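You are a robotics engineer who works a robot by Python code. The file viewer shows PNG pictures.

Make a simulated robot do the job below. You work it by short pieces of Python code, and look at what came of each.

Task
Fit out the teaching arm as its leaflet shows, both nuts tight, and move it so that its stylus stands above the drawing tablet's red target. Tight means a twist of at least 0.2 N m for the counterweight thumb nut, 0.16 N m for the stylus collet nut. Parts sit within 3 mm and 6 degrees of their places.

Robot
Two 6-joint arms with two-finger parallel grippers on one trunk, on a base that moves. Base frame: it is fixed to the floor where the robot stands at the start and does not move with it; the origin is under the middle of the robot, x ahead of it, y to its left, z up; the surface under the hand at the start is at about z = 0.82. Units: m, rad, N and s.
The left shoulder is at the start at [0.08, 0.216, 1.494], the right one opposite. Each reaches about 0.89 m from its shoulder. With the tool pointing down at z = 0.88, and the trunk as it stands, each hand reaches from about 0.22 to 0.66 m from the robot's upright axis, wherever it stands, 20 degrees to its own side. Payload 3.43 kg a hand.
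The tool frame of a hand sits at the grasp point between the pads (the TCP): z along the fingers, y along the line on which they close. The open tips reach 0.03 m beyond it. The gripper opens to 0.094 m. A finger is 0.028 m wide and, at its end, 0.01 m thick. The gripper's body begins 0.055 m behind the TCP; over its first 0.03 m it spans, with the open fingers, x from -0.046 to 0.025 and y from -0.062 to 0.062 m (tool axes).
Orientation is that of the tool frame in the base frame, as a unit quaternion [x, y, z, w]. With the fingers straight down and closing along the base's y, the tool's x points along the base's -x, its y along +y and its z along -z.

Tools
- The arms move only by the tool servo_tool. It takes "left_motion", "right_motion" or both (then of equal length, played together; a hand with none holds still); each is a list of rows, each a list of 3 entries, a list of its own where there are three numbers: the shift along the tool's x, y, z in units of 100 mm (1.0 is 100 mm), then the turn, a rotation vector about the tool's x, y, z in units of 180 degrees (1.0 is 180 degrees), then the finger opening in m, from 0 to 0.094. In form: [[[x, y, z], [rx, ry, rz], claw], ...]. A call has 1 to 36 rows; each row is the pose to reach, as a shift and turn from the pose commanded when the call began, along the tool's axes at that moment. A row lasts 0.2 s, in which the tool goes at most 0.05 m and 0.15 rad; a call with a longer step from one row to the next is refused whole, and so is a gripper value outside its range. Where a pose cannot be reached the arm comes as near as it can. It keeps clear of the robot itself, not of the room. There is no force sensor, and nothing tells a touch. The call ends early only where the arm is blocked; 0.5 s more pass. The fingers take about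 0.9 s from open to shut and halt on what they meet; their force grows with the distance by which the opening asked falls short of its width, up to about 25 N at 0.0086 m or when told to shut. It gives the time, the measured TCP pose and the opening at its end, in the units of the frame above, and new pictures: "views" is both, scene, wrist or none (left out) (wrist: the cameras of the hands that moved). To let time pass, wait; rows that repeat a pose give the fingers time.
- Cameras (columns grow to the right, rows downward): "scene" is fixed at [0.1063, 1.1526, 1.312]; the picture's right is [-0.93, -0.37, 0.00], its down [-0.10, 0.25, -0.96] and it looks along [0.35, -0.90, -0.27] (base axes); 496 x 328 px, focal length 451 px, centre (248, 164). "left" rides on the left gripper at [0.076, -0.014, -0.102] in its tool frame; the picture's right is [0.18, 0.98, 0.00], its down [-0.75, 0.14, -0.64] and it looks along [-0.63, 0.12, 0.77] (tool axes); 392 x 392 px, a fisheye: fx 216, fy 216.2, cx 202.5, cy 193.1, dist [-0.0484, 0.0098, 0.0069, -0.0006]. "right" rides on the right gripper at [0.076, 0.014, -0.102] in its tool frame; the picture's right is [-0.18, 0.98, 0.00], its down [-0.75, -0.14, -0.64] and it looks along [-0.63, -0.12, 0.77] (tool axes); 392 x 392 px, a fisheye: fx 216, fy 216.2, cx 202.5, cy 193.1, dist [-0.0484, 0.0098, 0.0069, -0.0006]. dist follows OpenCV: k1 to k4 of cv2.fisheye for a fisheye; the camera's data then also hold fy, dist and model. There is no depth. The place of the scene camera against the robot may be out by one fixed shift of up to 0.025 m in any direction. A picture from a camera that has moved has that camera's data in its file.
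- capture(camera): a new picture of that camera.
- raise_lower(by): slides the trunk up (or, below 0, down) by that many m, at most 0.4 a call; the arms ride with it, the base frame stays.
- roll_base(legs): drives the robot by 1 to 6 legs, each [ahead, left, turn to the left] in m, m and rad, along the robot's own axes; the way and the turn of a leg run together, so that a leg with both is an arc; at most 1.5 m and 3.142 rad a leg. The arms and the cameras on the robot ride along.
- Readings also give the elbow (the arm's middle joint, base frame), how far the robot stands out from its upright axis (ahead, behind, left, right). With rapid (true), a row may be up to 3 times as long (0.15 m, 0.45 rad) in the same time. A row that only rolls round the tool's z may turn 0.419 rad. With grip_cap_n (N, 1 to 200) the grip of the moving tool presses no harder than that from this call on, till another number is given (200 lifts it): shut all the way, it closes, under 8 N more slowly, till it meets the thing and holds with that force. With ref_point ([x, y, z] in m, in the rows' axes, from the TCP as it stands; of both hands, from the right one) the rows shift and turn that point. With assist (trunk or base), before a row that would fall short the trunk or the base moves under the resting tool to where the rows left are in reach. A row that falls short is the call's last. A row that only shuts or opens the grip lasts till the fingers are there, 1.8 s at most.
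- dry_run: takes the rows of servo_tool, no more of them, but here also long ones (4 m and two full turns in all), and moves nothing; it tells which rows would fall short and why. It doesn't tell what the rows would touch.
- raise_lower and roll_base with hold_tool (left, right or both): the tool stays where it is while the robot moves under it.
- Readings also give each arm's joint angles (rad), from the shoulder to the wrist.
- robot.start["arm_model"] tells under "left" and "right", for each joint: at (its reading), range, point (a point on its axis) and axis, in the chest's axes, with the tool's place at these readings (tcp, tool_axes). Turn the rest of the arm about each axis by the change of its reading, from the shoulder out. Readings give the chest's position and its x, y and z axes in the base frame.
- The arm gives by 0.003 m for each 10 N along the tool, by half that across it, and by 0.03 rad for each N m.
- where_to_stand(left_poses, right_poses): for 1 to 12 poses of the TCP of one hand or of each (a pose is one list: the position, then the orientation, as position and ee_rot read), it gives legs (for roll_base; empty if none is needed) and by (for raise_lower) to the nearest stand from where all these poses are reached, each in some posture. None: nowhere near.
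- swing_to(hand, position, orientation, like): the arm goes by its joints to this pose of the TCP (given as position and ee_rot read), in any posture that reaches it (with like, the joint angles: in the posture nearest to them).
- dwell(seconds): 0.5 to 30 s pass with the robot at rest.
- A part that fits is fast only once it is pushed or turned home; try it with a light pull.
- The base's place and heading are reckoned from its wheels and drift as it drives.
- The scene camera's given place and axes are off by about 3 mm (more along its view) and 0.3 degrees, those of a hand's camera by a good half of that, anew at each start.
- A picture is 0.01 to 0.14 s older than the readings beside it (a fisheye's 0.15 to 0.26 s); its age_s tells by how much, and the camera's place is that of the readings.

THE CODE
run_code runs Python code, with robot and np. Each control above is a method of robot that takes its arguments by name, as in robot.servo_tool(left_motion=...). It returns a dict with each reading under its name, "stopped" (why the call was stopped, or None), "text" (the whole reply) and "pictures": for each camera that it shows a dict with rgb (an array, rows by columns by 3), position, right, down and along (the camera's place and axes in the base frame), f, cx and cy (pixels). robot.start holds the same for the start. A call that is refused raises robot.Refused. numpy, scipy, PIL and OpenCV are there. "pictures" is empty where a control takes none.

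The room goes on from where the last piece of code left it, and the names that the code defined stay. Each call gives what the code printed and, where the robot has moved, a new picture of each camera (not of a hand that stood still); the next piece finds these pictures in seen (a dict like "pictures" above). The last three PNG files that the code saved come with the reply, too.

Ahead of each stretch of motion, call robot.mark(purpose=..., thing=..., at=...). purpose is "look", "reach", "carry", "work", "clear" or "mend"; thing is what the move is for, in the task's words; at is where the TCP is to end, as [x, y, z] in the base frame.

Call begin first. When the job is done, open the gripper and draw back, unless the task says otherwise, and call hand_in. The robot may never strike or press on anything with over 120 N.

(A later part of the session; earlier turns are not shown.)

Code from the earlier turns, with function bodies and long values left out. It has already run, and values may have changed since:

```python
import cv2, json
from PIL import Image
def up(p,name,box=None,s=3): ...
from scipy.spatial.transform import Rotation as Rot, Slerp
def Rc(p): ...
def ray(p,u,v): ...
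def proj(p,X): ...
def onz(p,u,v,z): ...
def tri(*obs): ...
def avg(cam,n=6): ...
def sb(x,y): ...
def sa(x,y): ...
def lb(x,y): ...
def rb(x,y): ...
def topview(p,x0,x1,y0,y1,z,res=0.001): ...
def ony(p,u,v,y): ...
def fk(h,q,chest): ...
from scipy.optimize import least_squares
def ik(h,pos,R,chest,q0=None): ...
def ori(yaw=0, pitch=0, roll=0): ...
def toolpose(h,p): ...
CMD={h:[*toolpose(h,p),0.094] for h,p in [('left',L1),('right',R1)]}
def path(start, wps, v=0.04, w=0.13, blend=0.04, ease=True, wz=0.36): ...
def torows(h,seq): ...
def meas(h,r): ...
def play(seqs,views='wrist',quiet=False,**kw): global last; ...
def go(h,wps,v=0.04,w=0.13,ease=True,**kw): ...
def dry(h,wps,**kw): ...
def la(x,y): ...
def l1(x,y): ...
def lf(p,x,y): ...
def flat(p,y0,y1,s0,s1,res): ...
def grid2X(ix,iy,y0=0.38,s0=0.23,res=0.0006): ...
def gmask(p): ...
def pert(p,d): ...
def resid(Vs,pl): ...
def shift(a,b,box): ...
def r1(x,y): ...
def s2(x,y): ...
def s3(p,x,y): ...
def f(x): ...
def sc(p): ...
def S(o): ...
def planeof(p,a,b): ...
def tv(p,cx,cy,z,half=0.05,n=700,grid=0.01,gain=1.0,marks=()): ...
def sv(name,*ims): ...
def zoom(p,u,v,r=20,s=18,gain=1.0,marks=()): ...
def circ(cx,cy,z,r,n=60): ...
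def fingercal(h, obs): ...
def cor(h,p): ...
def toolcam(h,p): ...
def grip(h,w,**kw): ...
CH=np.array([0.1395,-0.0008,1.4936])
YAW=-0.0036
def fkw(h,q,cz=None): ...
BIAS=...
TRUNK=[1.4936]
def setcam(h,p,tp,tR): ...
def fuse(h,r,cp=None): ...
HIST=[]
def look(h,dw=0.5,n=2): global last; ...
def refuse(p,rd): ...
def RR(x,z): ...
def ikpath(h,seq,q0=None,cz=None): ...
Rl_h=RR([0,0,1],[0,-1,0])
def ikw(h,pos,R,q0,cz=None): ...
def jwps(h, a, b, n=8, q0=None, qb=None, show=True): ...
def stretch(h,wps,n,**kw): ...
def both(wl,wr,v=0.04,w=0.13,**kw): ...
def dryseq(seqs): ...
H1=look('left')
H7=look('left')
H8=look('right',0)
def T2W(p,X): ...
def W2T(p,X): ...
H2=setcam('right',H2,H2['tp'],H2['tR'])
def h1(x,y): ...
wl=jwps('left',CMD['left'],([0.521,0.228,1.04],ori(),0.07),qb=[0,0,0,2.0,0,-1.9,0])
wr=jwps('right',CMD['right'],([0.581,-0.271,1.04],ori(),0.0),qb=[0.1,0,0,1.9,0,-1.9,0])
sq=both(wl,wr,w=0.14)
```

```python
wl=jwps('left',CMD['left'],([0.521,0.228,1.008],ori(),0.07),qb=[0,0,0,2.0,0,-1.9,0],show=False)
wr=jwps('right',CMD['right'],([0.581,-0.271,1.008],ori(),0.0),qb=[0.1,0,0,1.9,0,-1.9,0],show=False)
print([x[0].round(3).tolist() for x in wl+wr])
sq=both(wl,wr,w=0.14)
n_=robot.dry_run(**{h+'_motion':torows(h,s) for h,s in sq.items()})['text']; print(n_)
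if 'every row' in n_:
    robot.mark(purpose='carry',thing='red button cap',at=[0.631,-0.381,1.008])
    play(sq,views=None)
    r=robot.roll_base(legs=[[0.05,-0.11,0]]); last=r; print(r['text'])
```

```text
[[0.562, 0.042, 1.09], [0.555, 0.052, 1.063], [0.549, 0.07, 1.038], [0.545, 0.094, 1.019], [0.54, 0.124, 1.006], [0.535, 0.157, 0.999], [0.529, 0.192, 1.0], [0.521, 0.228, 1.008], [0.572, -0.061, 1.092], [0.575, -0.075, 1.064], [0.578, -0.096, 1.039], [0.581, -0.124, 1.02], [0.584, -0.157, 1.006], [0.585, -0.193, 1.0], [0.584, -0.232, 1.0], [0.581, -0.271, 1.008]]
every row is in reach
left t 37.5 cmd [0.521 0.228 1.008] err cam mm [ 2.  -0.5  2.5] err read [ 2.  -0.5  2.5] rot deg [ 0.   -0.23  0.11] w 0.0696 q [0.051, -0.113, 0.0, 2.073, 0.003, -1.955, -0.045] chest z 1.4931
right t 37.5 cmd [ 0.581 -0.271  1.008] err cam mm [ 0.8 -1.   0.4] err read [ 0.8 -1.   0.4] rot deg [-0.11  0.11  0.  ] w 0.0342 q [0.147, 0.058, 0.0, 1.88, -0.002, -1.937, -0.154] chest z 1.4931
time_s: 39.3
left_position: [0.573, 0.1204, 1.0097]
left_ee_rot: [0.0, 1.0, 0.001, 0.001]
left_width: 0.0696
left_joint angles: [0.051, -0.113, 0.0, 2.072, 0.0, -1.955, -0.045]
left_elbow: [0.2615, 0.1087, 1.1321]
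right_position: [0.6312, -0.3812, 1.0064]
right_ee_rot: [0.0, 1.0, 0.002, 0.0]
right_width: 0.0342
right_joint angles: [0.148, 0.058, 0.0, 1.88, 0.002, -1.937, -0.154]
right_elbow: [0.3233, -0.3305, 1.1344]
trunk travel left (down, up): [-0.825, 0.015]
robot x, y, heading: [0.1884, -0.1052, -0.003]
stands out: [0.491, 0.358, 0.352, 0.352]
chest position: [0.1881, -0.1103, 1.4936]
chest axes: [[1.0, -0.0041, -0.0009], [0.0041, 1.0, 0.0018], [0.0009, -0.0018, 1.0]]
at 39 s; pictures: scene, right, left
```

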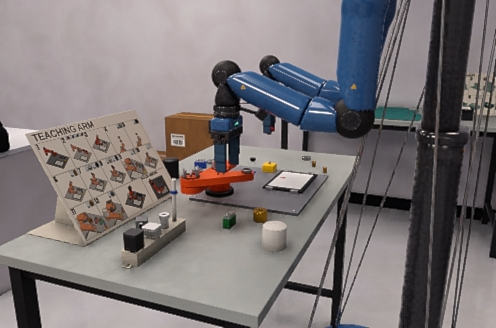

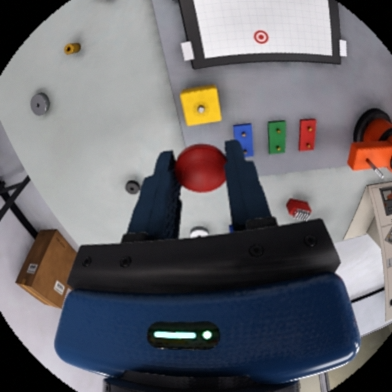

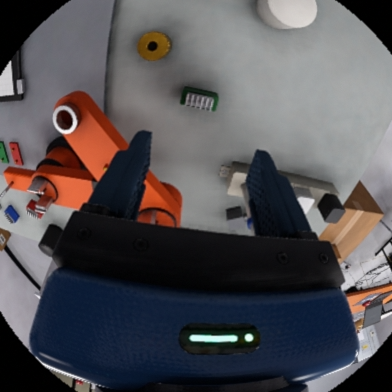

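```python
for h in ('left','right'):
    hs=[p for p in HIST if p['h']==h]; print(h,'read-fk',np.mean([p['ps'][0]-p['ps'][1] for p in hs],0)*1e3,'cam-fk',np.mean([p['ps'][2]-p['ps'][1] for p in hs],0)*1e3)
BIAS['right']=dict(cam=np.array([0.5,-0.1,-1.0])*1e-3,fk=np.array([1.9,0.3,0.1])*1e-3)
last=robot.dwell(seconds=0.5)
raws={h:toolpose(h,robot.capture(camera=h)['pictures'][h]) for h in ('left','right')}
CH0=CH.copy(); YAW0=YAW
def f(x):
    global CH,YAW
    CH=np.array([x[0],x[1],1.4936]); YAW=x[2]; out=[]
    for h in raws:
        fp,fR=fkw(h,last[h+'_joint angles']); fp=fp-BIAS[h]['fk']; rp,rR=meas(h,last)
        out+=list((rp-fp)[:2]/0.0008)+list((raws[h][0]-BIAS[h]['cam']-fp)[:2]/0.0008)+[Rot.from_matrix(rR@fR.T).as_rotvec()[2]/0.002,Rot.from_matrix(raws[h][1]@fR.T).as_rotvec()[2]/0.002]
    return np.array(out)
s=least_squares(f,[0.19,-0.11,0]); f(s.x); print(s.x,s.fun.round(1))
dR=Rot.from_euler('z',YAW-YAW0).as_matrix()
for h in CMD: CMD[h][0]=dR@(CMD[h][0]-CH0)+CH; CMD[h][1]=dR@CMD[h][1]
print(CMD)
G1=look('left',0); Y1=look('right',0)
sv('a.png',tv(Y1,0.631,-0.381,0.865,0.04),tv(G1,0.571,0.118,0.846,0.04))
sv('b.png',tv(Y1,0.70,-0.28,0.84,0.09,1000))
```

```text
left read-fk [0.45665655 0.0260888  0.26587071] cam-fk [ 0.53921008 -0.13935111  0.7767233 ]
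right read-fk [-1.96542882 -0.42403592  0.22676869] cam-fk [-1.37247483 -0.42876047 -1.48883153]
[ 0.18863017 -0.10842112 -0.00419715] [ 0.4  0.1 -0.5 -1.8  0.5 -0.3  1.1  0.7 -1.   1.  -1.4  0.8]
{'left': [array([0.57026673, 0.12015103, 1.008     ]), array([[-9.99999822e-01,  5.97145593e-04,  0.00000000e+00],
       [ 5.97145593e-04,  9.99999822e-01,  0.00000000e+00],
       [ 0.00000000e+00,  0.00000000e+00, -1.00000000e+00]]), 0.07], 'right': [array([ 0.62996874, -0.37888471,  1.008     ]), array([[-9.99999822e-01,  5.97145593e-04,  0.00000000e+00],
       [ 5.97145593e-04,  9.99999822e-01,  0.00000000e+00],
       [ 0.00000000e+00,  0.00000000e+00, -1.00000000e+00]]), 0.0]}
left look tcp [0.5724 0.1203 1.0097] err [2.1 0.1 1.7] spread [[0.3, 0.5, 0.2], [0.0, 0.5, -0.1], [-0.4, -1.0, -0.1]] rot [-0.01 -0.13  0.09] w 0.0696 t 39.8
right look tcp [ 0.6293 -0.3797  1.0083] err [-0.7 -0.8  0.3] spread [[0.8, 0.1, -0.7], [-0.0, -0.5, 0.3], [-0.8, 0.4, 0.4]] rot [ 0.06 -0.03  0.19] w 0.0342 t 39.8
at 40 s; pictures: scene, a.png, b.png
```

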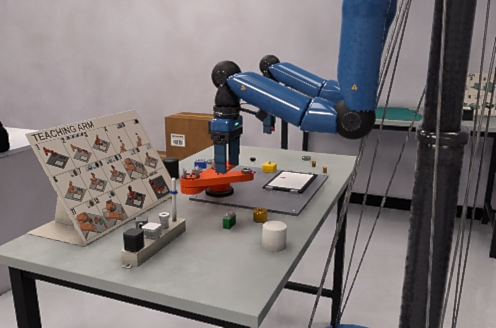

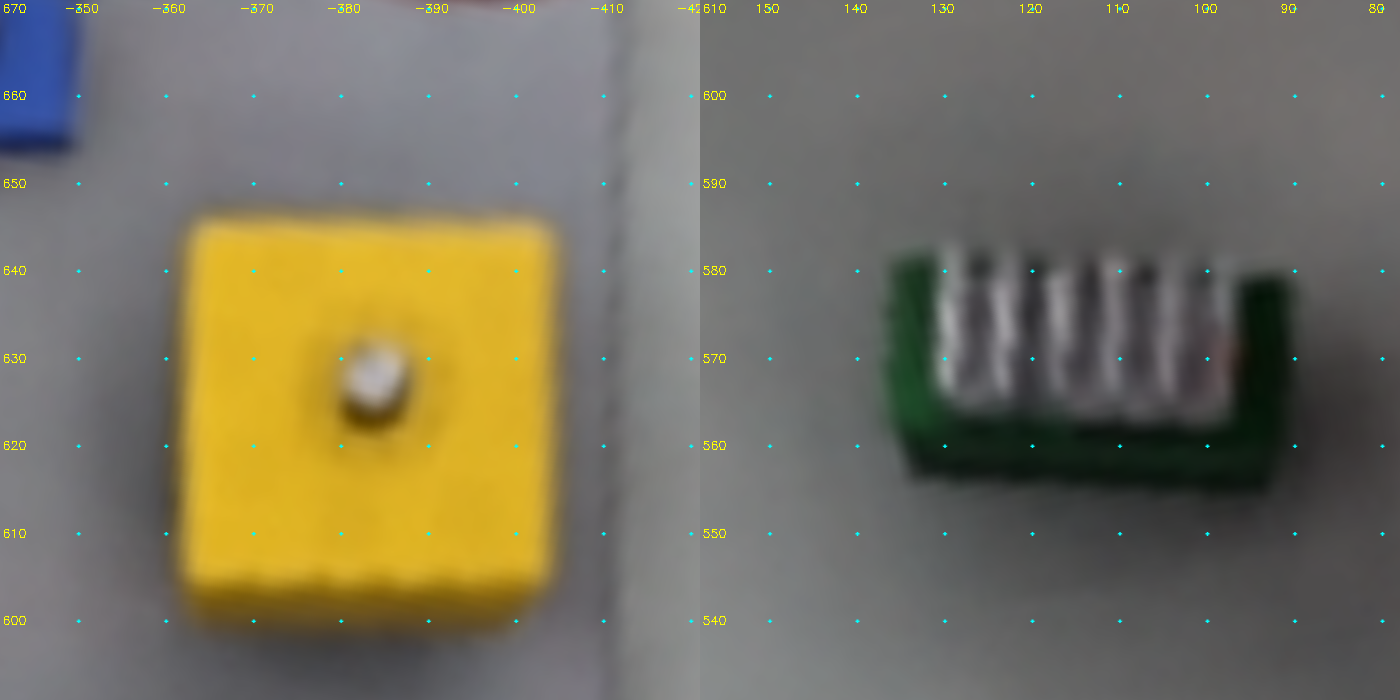

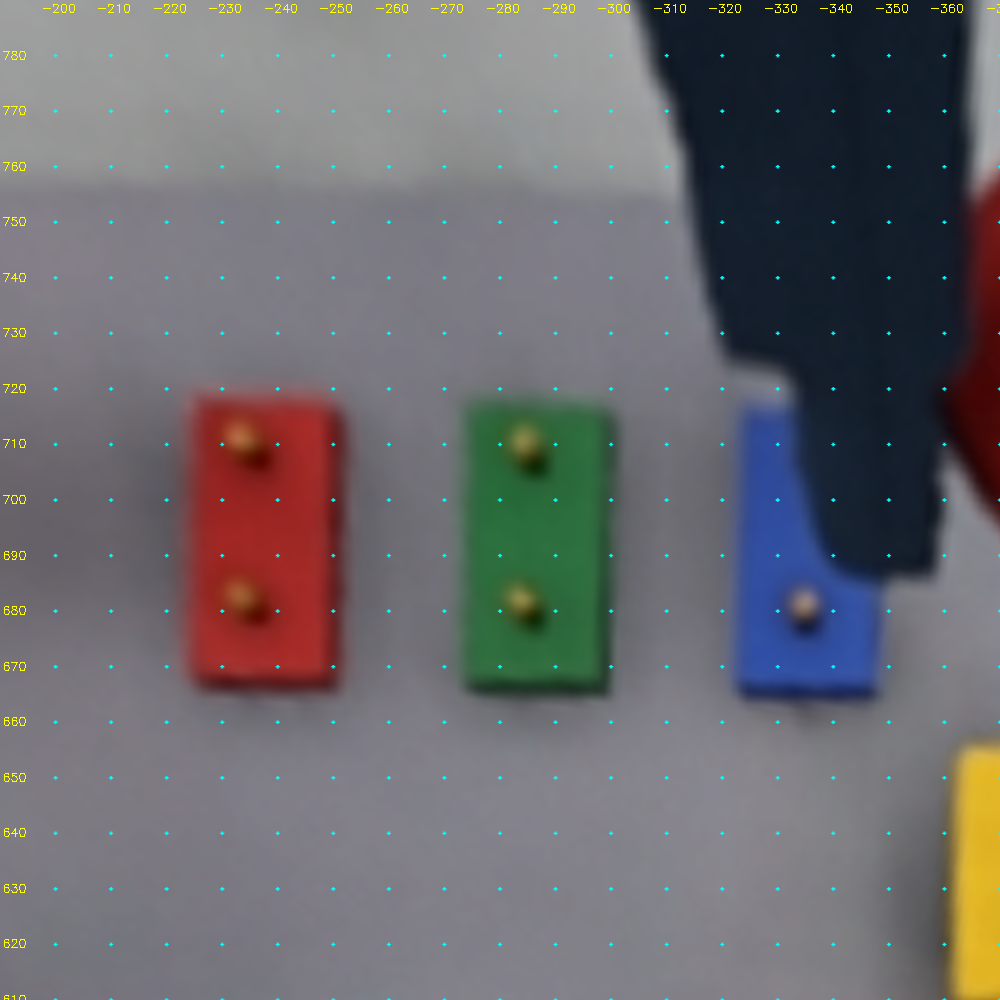

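```python
robot.mark(purpose='carry',thing='red button cap',at=[0.628,-0.384,0.892])
go('right',[([0.6285,-0.3835,0.955],ori(),0.0,0.03),([0.6285,-0.3835,0.935],ori(),0.0,0.015)],views=None)
Y2=look('right')
sv('a.png',tv(Y1,0.628,-0.384,0.865,0.03,grid=0.005),tv(Y2,0.628,-0.384,0.865,0.03,grid=0.005))
sv('b.png',tv(Y1,0.628,-0.384,0.855,0.03,grid=0.005),tv(Y2,0.628,-0.384,0.855,0.03,grid=0.005))
```

```text
right t 41.6 cmd [ 0.6285 -0.3835  0.935 ] err cam mm [-0.7 -2.5  1.2] err read [-0.7 -2.5  1.2] rot deg [0.   0.11 0.23] w 0.0342 q [0.164, 0.03, 0.0, 1.684, 0.0, -1.712, -0.171] chest z 1.4935
right look tcp [ 0.6279 -0.3854  0.9362] err [-0.6 -1.9  1.2] spread [[-0.1, -0.7, -0.0], [0.4, -0.9, 0.1], [-0.4, 1.5, -0.1]] rot [ 0.03 -0.02  0.18] w 0.0342 t 42.1
at 42 s; pictures: scene, right, a.png, b.png
```

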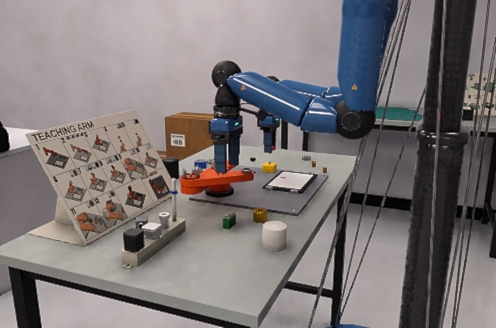

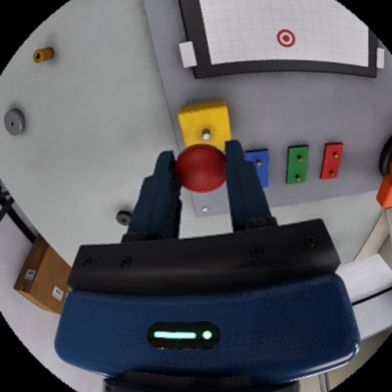

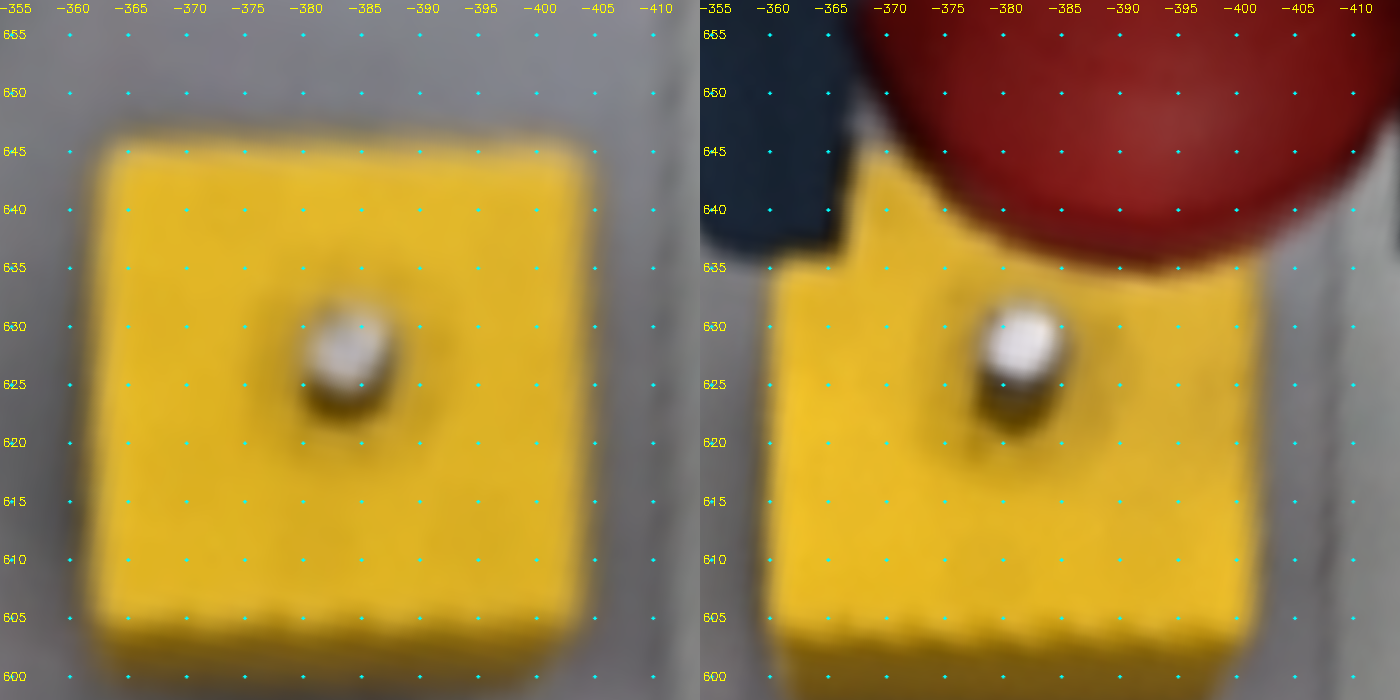

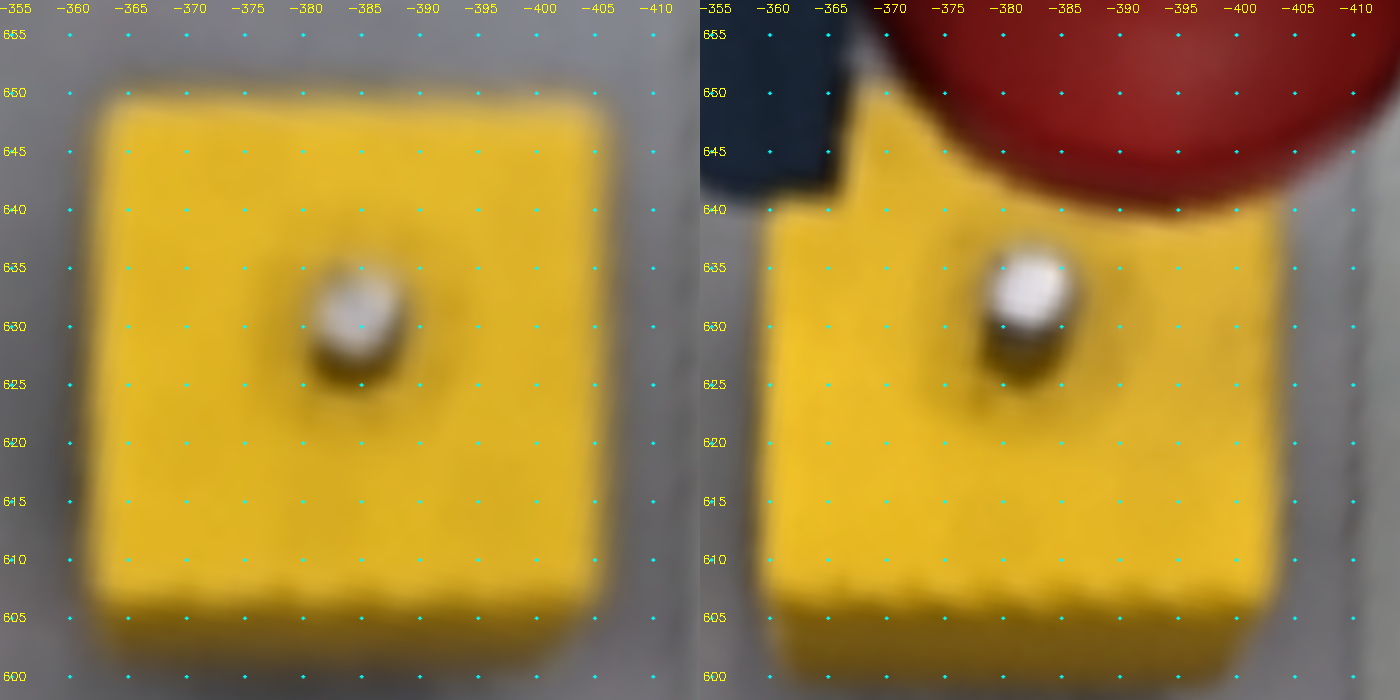

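```python
def rel(h,d,v=0.012,w=None,R=None,**kw):
    return go(h,[(CMD[h][0]+np.array(d,float),CMD[h][1] if R is None else R,CMD[h][2] if w is None else w,v)],views=None,quiet=True,**kw)
rel('right',[0.0006,0.0036,-0.031])
Y3=look('right')
def register(pa,pb,cx,cy,z,hx,hy,res=0.00025,ang=False):
    # how far pb shows a flat patch shifted against pa (mm, base axes)
    def cut(p,m):
        xs=cx+np.arange(-hx-m,hx+m,res); ys=cy+np.arange(-hy-m,hy+m,res)
        uv=proj(p,np.stack(np.broadcast_arrays(xs[:,None],ys[None,:],z),-1)).astype(np.float32)
        return cv2.GaussianBlur(cv2.remap(p['rgb'],uv[...,0],uv[...,1],cv2.INTER_CUBIC).astype(np.float32),(0,0),1.5)
    m=0.006; A=cut(pa,0); B=cut(pb,m); M=cv2.matchTemplate(B,A,cv2.TM_CCOEFF_NORMED); j,i=np.unravel_index(M.argmax(),M.shape)
    j=min(max(j,1),M.shape[0]-2); i=min(max(i,1),M.shape[1]-2)
    di=(M[j,i-1]-M[j,i+1])/(2*(M[j,i-1]-2*M[j,i]+M[j,i+1])); dj=(M[j-1,i]-M[j+1,i])/(2*(M[j-1,i]-2*M[j,i]+M[j+1,i]))
    return (np.array([(j+dj)*res-m,(i+di)*res-m])*1e3).round(2),round(float(M.max()),3)
for a,b in [(Y1,Y2),(Y2,Y3)]:
    print('target',register(a,b,0.549,-0.294,0.839,0.012,0.012),'red',register(a,b,0.69,-0.237,0.834,0.032,0.02),'disc',register(a,b,0.553,-0.63,0.832,0.025,0.025),'box',register(a,b,0.606,-0.382,0.855,0.006,0.027))
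sv('a.png',tv(Y2,0.628,-0.384,0.855,0.03,grid=0.005),tv(Y3,0.628,-0.384,0.855,0.03,grid=0.005))
```

```text
right look tcp [ 0.6281 -0.3812  0.9047] err [-1.  -1.3  0.7] spread [[-0.4, 0.5, -0.6], [0.0, -1.7, 0.4], [0.3, 1.2, 0.2]] rot [0.   0.02 0.17] w 0.0342 t 43.7
target (array([-0.55,  2.94]), 0.987) red (array([0.17, 3.05]), 0.956) disc (array([-0.55,  1.69]), 0.951) box (array([0.1 , 2.22]), 0.983)
target (array([-0.47,  0.31]), 0.996) red (array([-1.06,  0.02]), 0.982) disc (array([1.82, 5.13]), 0.229) box (array([-1.01,  0.67]), 0.972)
at 44 s; pictures: scene, right, a.png
```

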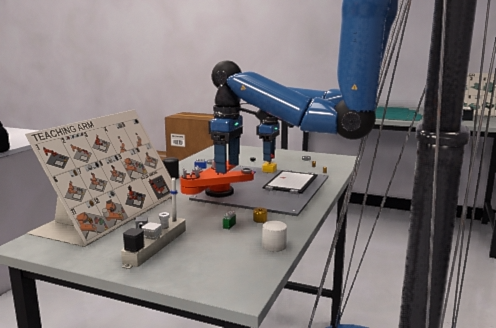

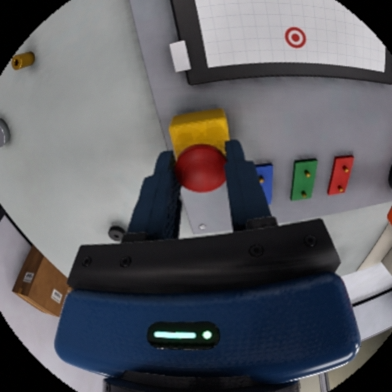

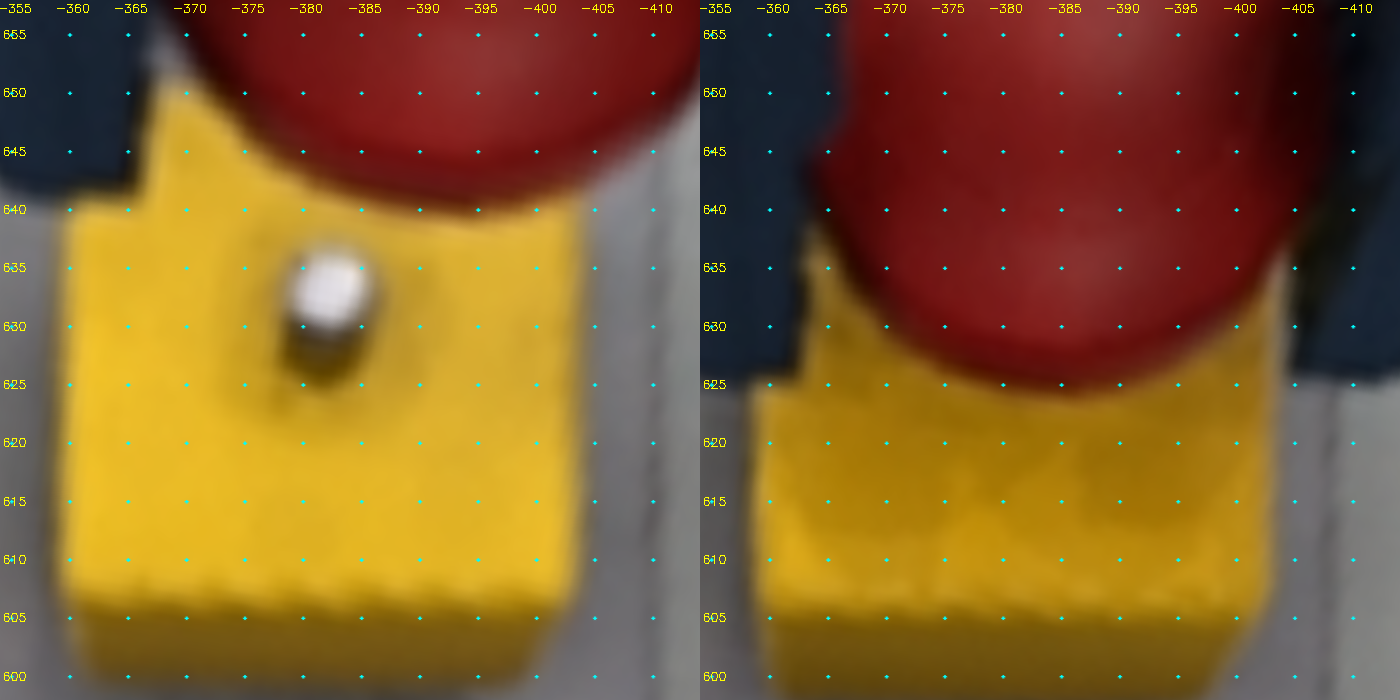

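```python
robot.mark(purpose='work',thing='red button cap',at=[0.628,-0.381,0.889])
rel('right',[-0.0005,0.0003,-0.0155],v=0.005)
Y4=look('right'); S4=sc(avg('scene',1))
sv('a.png',zoom(toolcam('right',Y4),202,160,45,8,1.3,marks=[circ(0,0,0.02,0.018)]),zoom(S4,269,158,18,20))
```

```text
right look tcp [ 0.6282 -0.3813  0.8948] err [-0.4 -1.7  6.3] spread [[-0.0, 1.1, -0.9], [0.7, -1.7, -0.1], [-0.7, 0.6, 1.0]] rot [-0.06 -0.25  0.15] w 0.0342 t 45.5
at 45 s; pictures: scene, right, a.png
```

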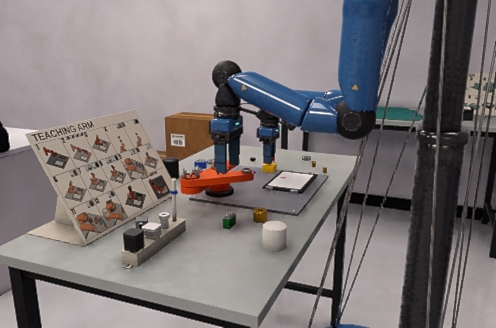

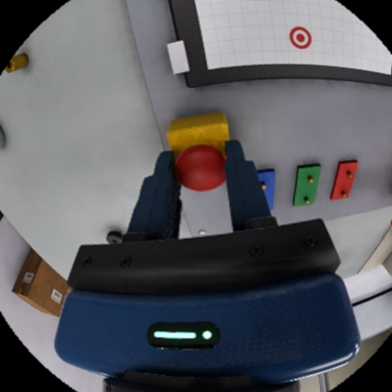

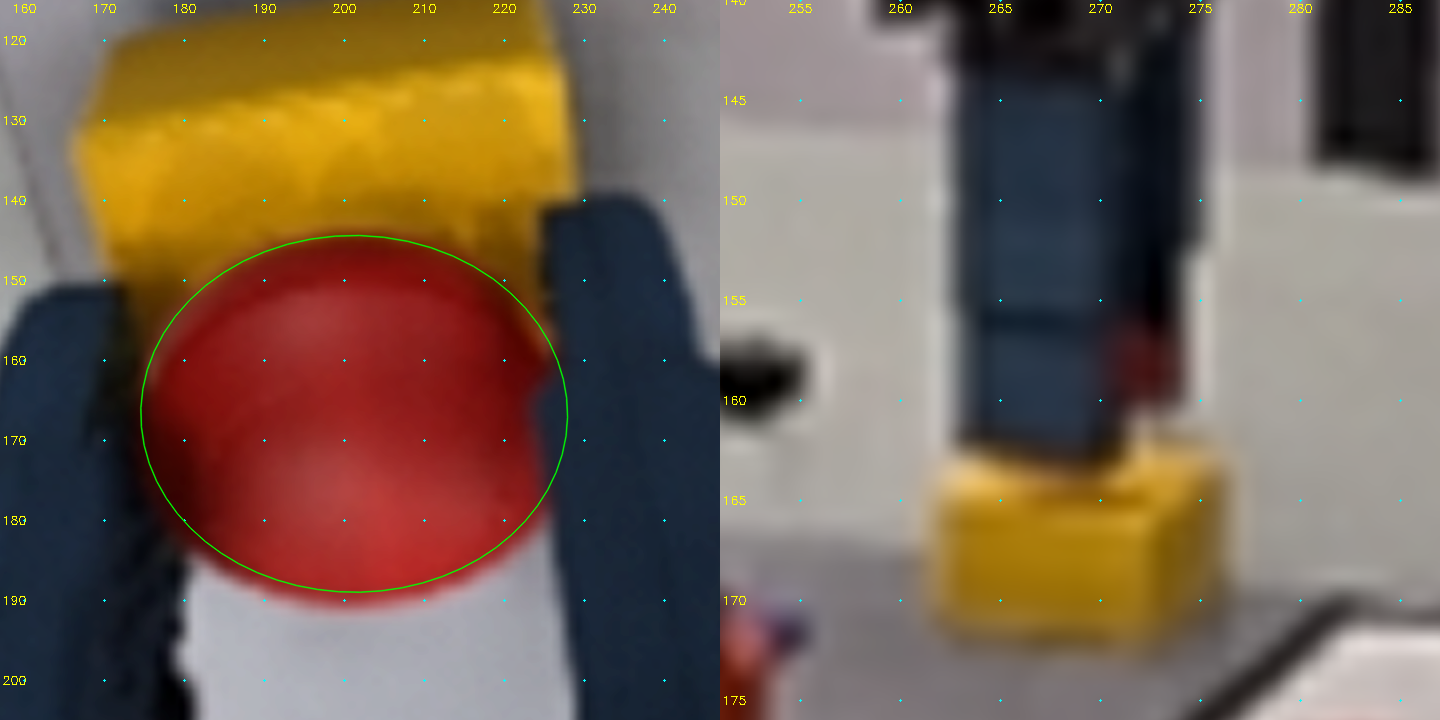

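```python
def profile(p,a,b,n=200,wd=None):
    X=np.linspace(a,b,n); offs=[np.zeros(3)] if wd is None else np.linspace(-np.array(wd),np.array(wd),9)
    v=[]
    for o in offs:
        uv=proj(p,X+o).astype(np.float32); v.append(cv2.remap(p['rgb'].astype(np.float32),uv[None,:,0],uv[None,:,1],cv2.INTER_CUBIC)[0])
    return X,np.mean(v,0)
def edge(p,a,b,wd=None,fn=None):
    X,v=profile(p,np.array(a,float),np.array(b,float),200,wd)
    g=np.linalg.norm(np.gradient(v,axis=0),axis=1) if fn is None else np.abs(np.gradient(fn(v)))
    from scipy.ndimage import gaussian_filter1d
    g=gaussian_filter1d(g,6); k=g.argmax(); w=np.clip(g-0.5*g[k],0,None)
    lo=k; hi=k
    while lo>0 and w[lo]>0: lo-=1
    while hi<199 and w[hi]>0: hi+=1
    return (X[lo:hi+1]*w[lo:hi+1,None]).sum(0)/w[lo:hi+1].sum()
for z in (0.855,0.858,0.861):
    print(z,[ (round(1e3*(edge(p,[0.612,-0.365,z],[0.612,-0.355,z],[0.003,0,0])[1]-edge(p,[0.612,-0.398,z],[0.612,-0.408,z],[0.003,0,0])[1]),2), round(1e3*edge(p,[0.6,-0.381,z],[0.611,-0.381,z],[0,0.012,0],lambda v:v[:,0])[0],1)) for p in (Y1,Y2,Y3,Y4)])
```

```text
0.855 [(np.float64(43.52), np.float64(606.3)), (np.float64(44.06), np.float64(606.4)), (np.float64(44.1), np.float64(605.5)), (np.float64(43.86), np.float64(605.8))]
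0.858 [(np.float64(43.05), np.float64(605.7)), (np.float64(43.36), np.float64(605.5)), (np.float64(43.27), np.float64(604.4)), (np.float64(42.9), np.float64(604.6))]
0.861 [(np.float64(42.56), np.float64(605.0)), (np.float64(42.65), np.float64(604.5)), (np.float64(42.41), np.float64(603.3)), (np.float64(41.93), np.float64(603.4))]
at 45 s; pictures: none, as the robot has not moved
```

```python
def state(h,dw=0):
    global last
    if dw: last=robot.dwell(seconds=dw)
    tp,tR,ps=fuse(h,last); print(h,'cmd',CMD[h][0].round(4),'at',tp.round(4),'err',((tp-CMD[h][0])*1e3).round(1),'rot',np.degrees(Rot.from_matrix(tR@CMD[h][1].T).as_rotvec()).round(2),'w',last[h+'_width'],'t',last['time_s']); return tp,tR
rel('right',[0,0,-0.0025],v=0.004); state('right')
rel('right',[0,0,0.0105],v=0.006); state('right')
Y5=look('right')
sv('a.png',zoom(toolcam('right',Y5),202,160,45,8,1.3,marks=[circ(0,0,0.02,0.018)]))
```

```text
right cmd [ 0.6286 -0.3796  0.886 ] at [ 0.6285 -0.3816  0.894 ] err [-0.1 -2.   8. ] rot [-0.18 -0.31  0.14] w 0.0342 t 45.9
right cmd [ 0.6286 -0.3796  0.8965] at [ 0.6279 -0.3813  0.8953] err [-0.7 -1.7 -1.2] rot [-0.03 -0.28  0.07] w 0.0342 t 46.7
right look tcp [ 0.6277 -0.3811  0.8953] err [-0.9 -1.5 -1.2] spread [[0.5, 0.9, -1.3], [-0.3, -1.3, 0.8], [-0.2, 0.4, 0.5]] rot [-0.06 -0.25  0.1 ] w 0.0342 t 47.2
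at 47 s; pictures: scene, a.png
```

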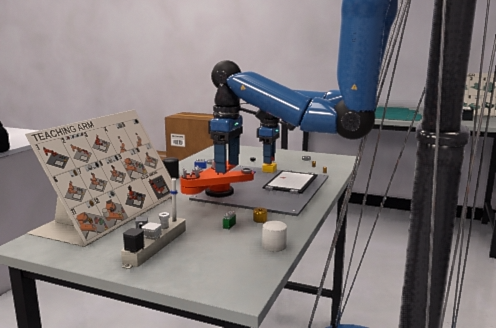

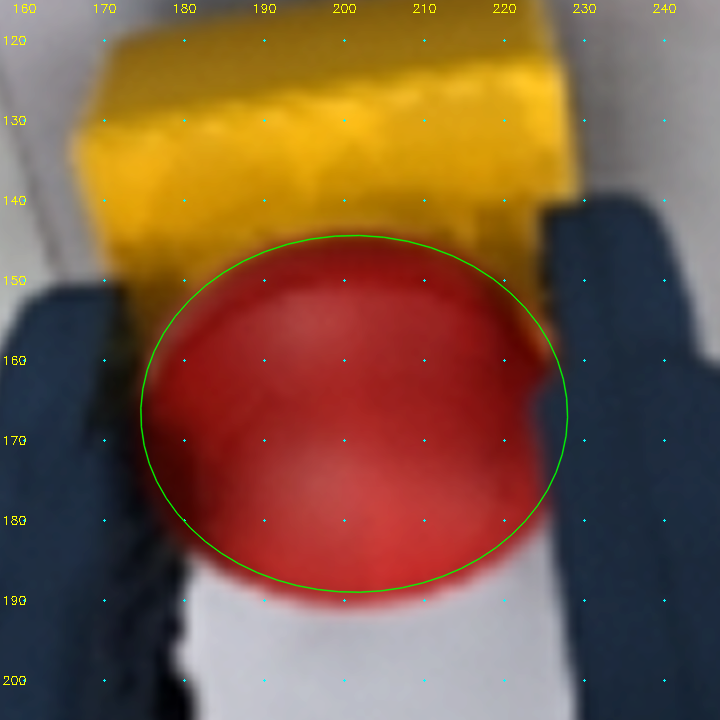

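```python
rel('right',[0,0,0.0025],v=0.004); tp,_=state('right')
```

```text
right cmd [ 0.6286 -0.3796  0.899 ] at [ 0.6284 -0.3816  0.897 ] err [-0.2 -2.  -2. ] rot [-0.04 -0.32  0.07] w 0.0342 t 48.0
at 48 s; pictures: scene
```

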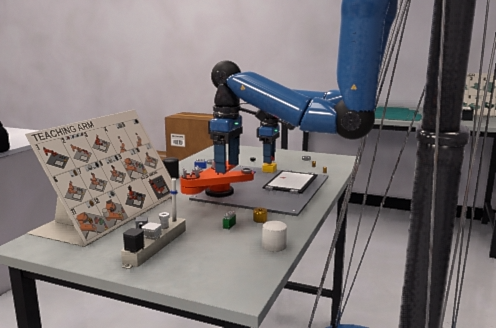

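```python
Y6=look('right')
def ecc(a,b,box):
    g=lambda p:cv2.cvtColor(p['rgb'],cv2.COLOR_RGB2GRAY)[box[1]:box[3],box[0]:box[2]].astype(np.float32)
    return cv2.findTransformECC(g(a),g(b),np.eye(2,3,dtype=np.float32),cv2.MOTION_TRANSLATION)[1][:,2].round(2)
for nm,b in [('Y3',Y3),('Y4',Y4),('Y6',Y6)]:
    print(nm,'cap',ecc(Y5,b,(186,178,218,198)),'box',ecc(Y5,b,(160,105,235,130)),'target',ecc(Y5,b,(280,20,320,55)))
```

```text
right look tcp [ 0.6283 -0.3815  0.8971] err [-0.3 -1.9 -1.9] spread [[0.7, 0.9, -1.0], [-0.5, -1.0, 0.8], [-0.3, 0.0, 0.2]] rot [-0.01 -0.24  0.13] w 0.0342 t 48.5
Y3 cap [0.28 1.06] box [-0.99 -4.41] target [-5.04 -0.29]
Y4 cap [-0.08 -0.01] box [-0.03 -0.05] target [-0.06 -0.05]
Y6 cap [-0.02 -0.05] box [-0.14 -0.98] target [-1.04 -0.13]
at 48 s; pictures: scene
```

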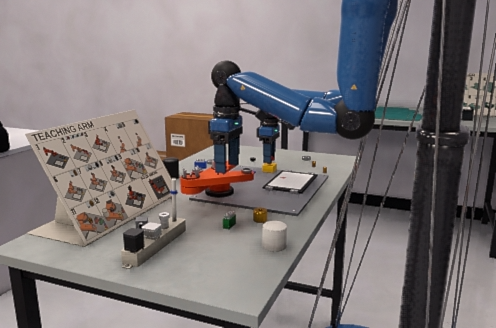

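```python
rel('right',[0,0,-0.012],v=0.005); state('right')
Y7=look('right',0); print('box',ecc(Y5,Y7,(160,105,235,130)),'cap',ecc(Y5,Y7,(186,178,218,198)))
robot.mark(purpose='clear',thing='red button cap',at=[0.628,-0.381,0.95])
p=CMD['right'][0]; R=CMD['right'][1]
play({'right':[(p+[0,0,0.006],R,0.0),(p+[0,0,0.006],R,0.07)]},views=None,quiet=True)
rel('right',[0,-0.01,0.06],v=0.03)
Y8=look('right'); S5=sc(avg('scene',1))
sv('a.png',tv(Y8,0.628,-0.381,0.8745,0.035,marks=[(0.6275,-0.381,0.018)]),zoom(S5,269,162,14,25,marks=[circ(0.6305,-0.381,0.8745,0.018),circ(0.6305,-0.381,0.8575,0.009)]))
```

```text
right cmd [ 0.6286 -0.3796  0.887 ] at [ 0.6285 -0.3824  0.8945] err [-0.1 -2.8  7.5] rot [-0.07 -0.32  0.18] w 0.0342 t 49.4
right look tcp [ 0.6285 -0.3819  0.8947] err [-0.1 -2.3  7.7] spread [[-0.4, -0.3, 0.3], [0.5, -0.8, -0.6], [-0.1, 1.2, 0.3]] rot [-0.06 -0.32  0.18] w 0.0342 t 49.4
box [ 0.07 -0.05] cap [-0.06 -0.01]
right look tcp [ 0.6282 -0.392   0.9533] err [-0.4 -2.4  0.3] spread [[-0.1, 0.4, -0.8], [0.5, -1.1, 0.3], [-0.4, 0.7, 0.5]] rot [-0.03 -0.08  0.14] w 0.0702 t 52.2
at 52 s; pictures: scene, right, a.png
```

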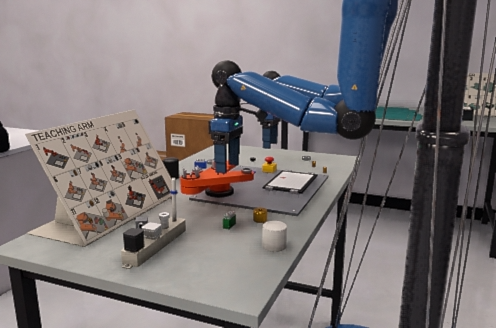

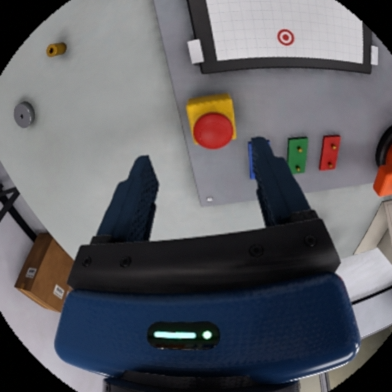

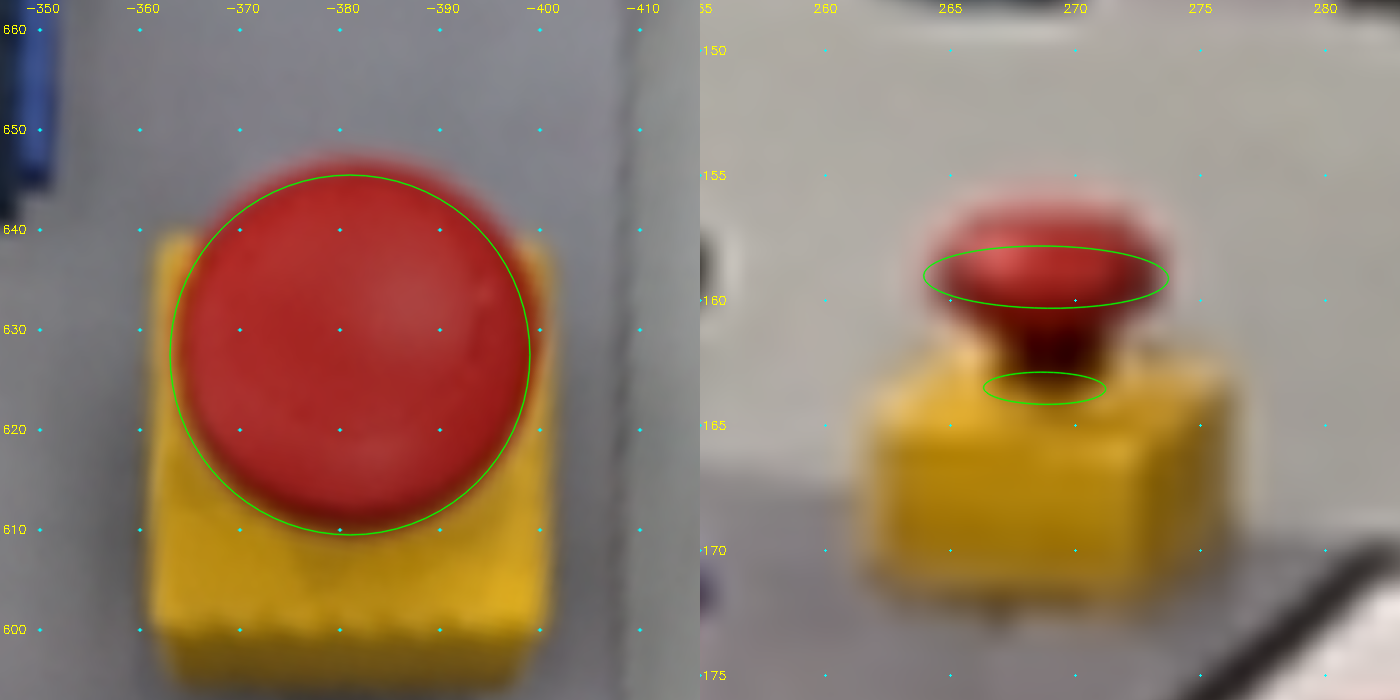

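```python
for h in CMD:
    hs=[p for p in HIST if p['h']==h][-8:]; print(h,np.round([(p['tp']-p['cmd'][0])*1e3 for p in hs],1).tolist())
CMD['right'][0]=CMD['right'][0]+np.array([-0.0005,-0.0017,0.0007])
CMD['left'][0]=CMD['left'][0]+np.array([0.0008,-0.0003,0.0008])
robot.mark(purpose='reach',thing='blue driver',at=[0.875,-0.362,0.925])
wp=[([0.70,-0.385,1.0],ori(6,5),0.06),([0.875,-0.362,1.036],ori(20,15),0.05)]
dry('right',wp); go('right',wp,views=None)
def trunk(by,hold=None):
    global last
    kw={} if hold is None else dict(hold_tool=hold)
    r=robot.raise_lower(by=by,**kw); last=r
    if r['stopped']: print(r['text'])
    TRUNK[0]+=by
    for h in CMD:
        if hold not in (h,'both'): CMD[h][0]=CMD[h][0]+[0,0,by]
    print('trunk',TRUNK[0],r['chest position'],r['trunk travel left (down, up)'],r['time_s'])
trunk(-0.108)
D1=look('right'); G2=look('left',0)
sv('a.png',tv(D1,0.90,-0.356,0.846,0.045),tv(G2,0.571,0.114,0.846,0.045))
```

```text
left [[1.1, -0.3, 1.0], [1.0, -0.5, 1.3], [1.0, 0.1, 0.7], [0.9, 0.2, 0.7], [1.5, 0.5, -0.1], [0.9, -0.8, 0.1], [2.1, 0.1, 1.7]]
right [[-0.7, -0.8, 0.3], [-0.6, -1.9, 1.2], [-1.0, -1.3, 0.7], [-0.4, -1.7, 6.3], [-0.9, -1.5, -1.2], [-0.3, -1.9, -1.9], [-0.1, -2.3, 7.7], [-0.4, -2.4, 0.3]]
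every row is in reach
right t 54.5 cmd [ 0.875 -0.362  1.036] err cam mm [ 0.7  0.3 -0.3] err read [ 0.7  0.3 -0.3] rot deg [ 0.03 -0.17  0.33] w 0.0503 q [0.096, 0.628, 0.0, 1.096, 0.113, -1.485, -0.449] chest z 1.4931
trunk 1.3856 [0.1869, -0.1088, 1.3852] [-0.717, 0.123] 56.4
right look tcp [ 0.8762 -0.3622  0.9287] err [ 1.2 -0.2  0.7] spread [[1.1, 1.5, -0.8], [-0.7, -0.7, 0.3], [-0.4, -0.7, 0.6]] rot [ 0.01 -0.18  0.21] w 0.0503 t 56.9
left look tcp [0.5723 0.1217 0.9013] err [1.2 1.8 0.5] spread [[0.7, -0.2, -0.6], [0.2, -0.9, 0.6], [-0.9, 1.1, -0.0]] rot [-0.05 -0.14  0.11] w 0.0696 t 56.9
at 57 s; pictures: scene, right, left, a.png
```

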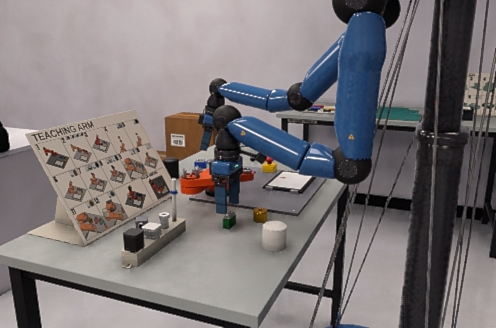

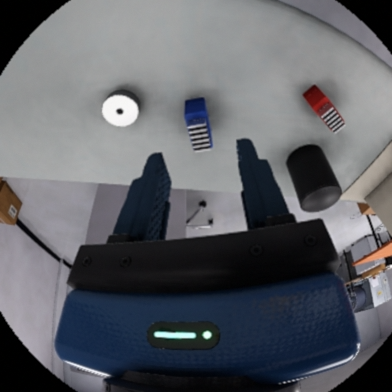

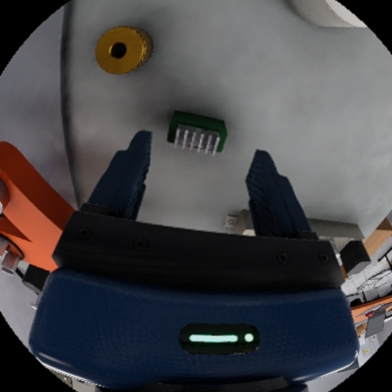

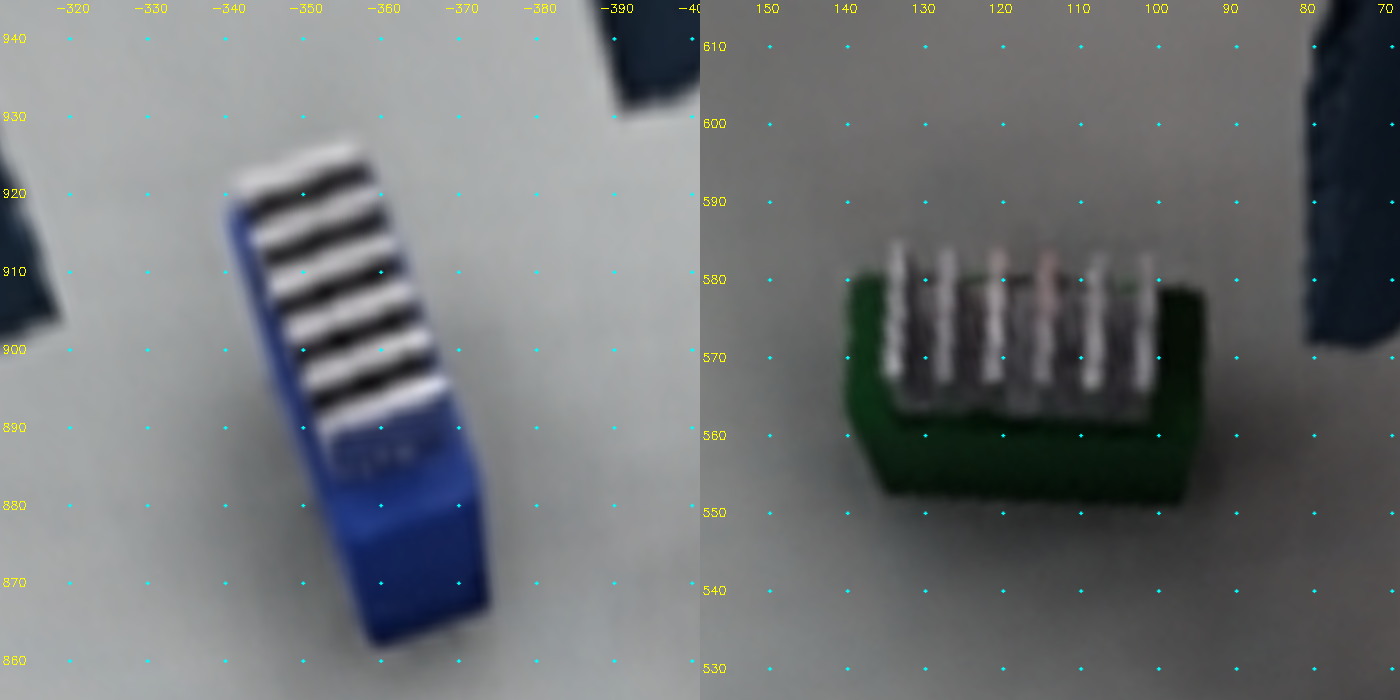

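```python
def rp(p,x,y,z0,z1):
    o=np.array(p['position']); d=np.array([x*1e-3,y*1e-3,z0])-o; return (o+d*(z1-o[2])/d[2])
def boxlines(x,y,a,z0,L=0.0455,W=0.0198,H=0.0255):
    a=np.radians(a); e1=np.array([np.cos(a),np.sin(a),0]); e2=np.array([-np.sin(a),np.cos(a),0]); c0=np.array([x,y,z0]); out=[]
    C=lambda i,j,k:c0+i*L/2*e1+j*W/2*e2+[0,0,k*H]
    for k in (0,1): out.append(np.concatenate([np.linspace(C(*u,k),C(*v,k),8) for u,v in [((1,1),(1,-1)),((1,-1),(-1,-1)),((-1,-1),(-1,1)),((-1,1),(1,1))]]))
    for u in [(1,1),(1,-1),(-1,-1),(-1,1)]: out.append(np.linspace(C(*u,0),C(*u,1),5))
    return out
a=rp(D1,862,-359,0.846,0.821); b=rp(D1,866.5,-373.8,0.846,0.821); print(a,b,np.linalg.norm(a-b))
a=rp(G2,552.4,134.8,0.846,0.821); b=rp(G2,551,96.4,0.846,0.821); print(a,b,np.linalg.norm(a-b))
sv('a.png',zoom(D1,198,124,32,11,1.2,marks=boxlines(0.8977,-0.3564,19,0.821)),zoom(G2,197,133,35,10,1.6,marks=boxlines(0.5705,0.1165,88,0.821)))
sv('b.png',tv(D1,0.845,-0.232,0.846,0.045),tv(D1,0.893,-0.437,0.832,0.045))
```

```text
[ 0.87561851 -0.35529064  0.821     ] [ 0.880821   -0.37240105  0.821     ] 0.01788384944099378
[0.56115441 0.138994   0.821     ] [0.55953024 0.09444532 0.821     ] 0.04457828423475964
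Traceback (most recent call last):
  File "code50", line 12, in <module>
    sv('a.png',zoom(D1,198,124,32,11,1.2,marks=boxlines(0.8977,-0.3564,19,0.821)),zoom(G2,197,133,35,10,1.6,marks=boxlines(0.5705,0.1165,88,0.821)))
    ~~^^^^^^^^^^^^^^^^^^^^^^^^^^^^^^^^^^^^^^^^^^^^^^^^^^^^^^^^^^^^^^^^^^^^^^^^^^^^^^^^^^^^^^^^^^^^^^^^^^^^^^^^^^^^^^^^^^^^^^^^^^^^^^^^^^^^^^^^^^^^^^
  File "code20", line 30, in sv
    def sv(name,*ims): Image.fromarray(np.hstack(ims)).save(name)
                                       ~~~~~~~~~^^^^^
ValueError: all the input array dimensions except for the concatenation axis must match exactly, but along dimension 0, the array at index 0 has size 704 and the array at index 1 has size 700
at 57 s; pictures: none, as the robot has not moved
```

```python
def sv(name,*ims):
    H=max(i.shape[0] for i in ims); Image.fromarray(np.hstack([np.pad(i,((0,H-i.shape[0]),(0,0),(0,0))) for i in ims])).save(name)
sv('a.png',zoom(D1,198,124,32,11,1.2,marks=boxlines(0.8995,-0.3564,19,0.821,L=0.045,W=0.019)),zoom(G2,197,133,35,10,1.6,marks=boxlines(0.570,0.1165,88,0.821,L=0.045,W=0.019)))
sv('b.png',tv(D1,0.845,-0.232,0.846,0.045),tv(D1,0.893,-0.437,0.832,0.045))
```

```text
at 57 s; pictures: a.png, b.png
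```

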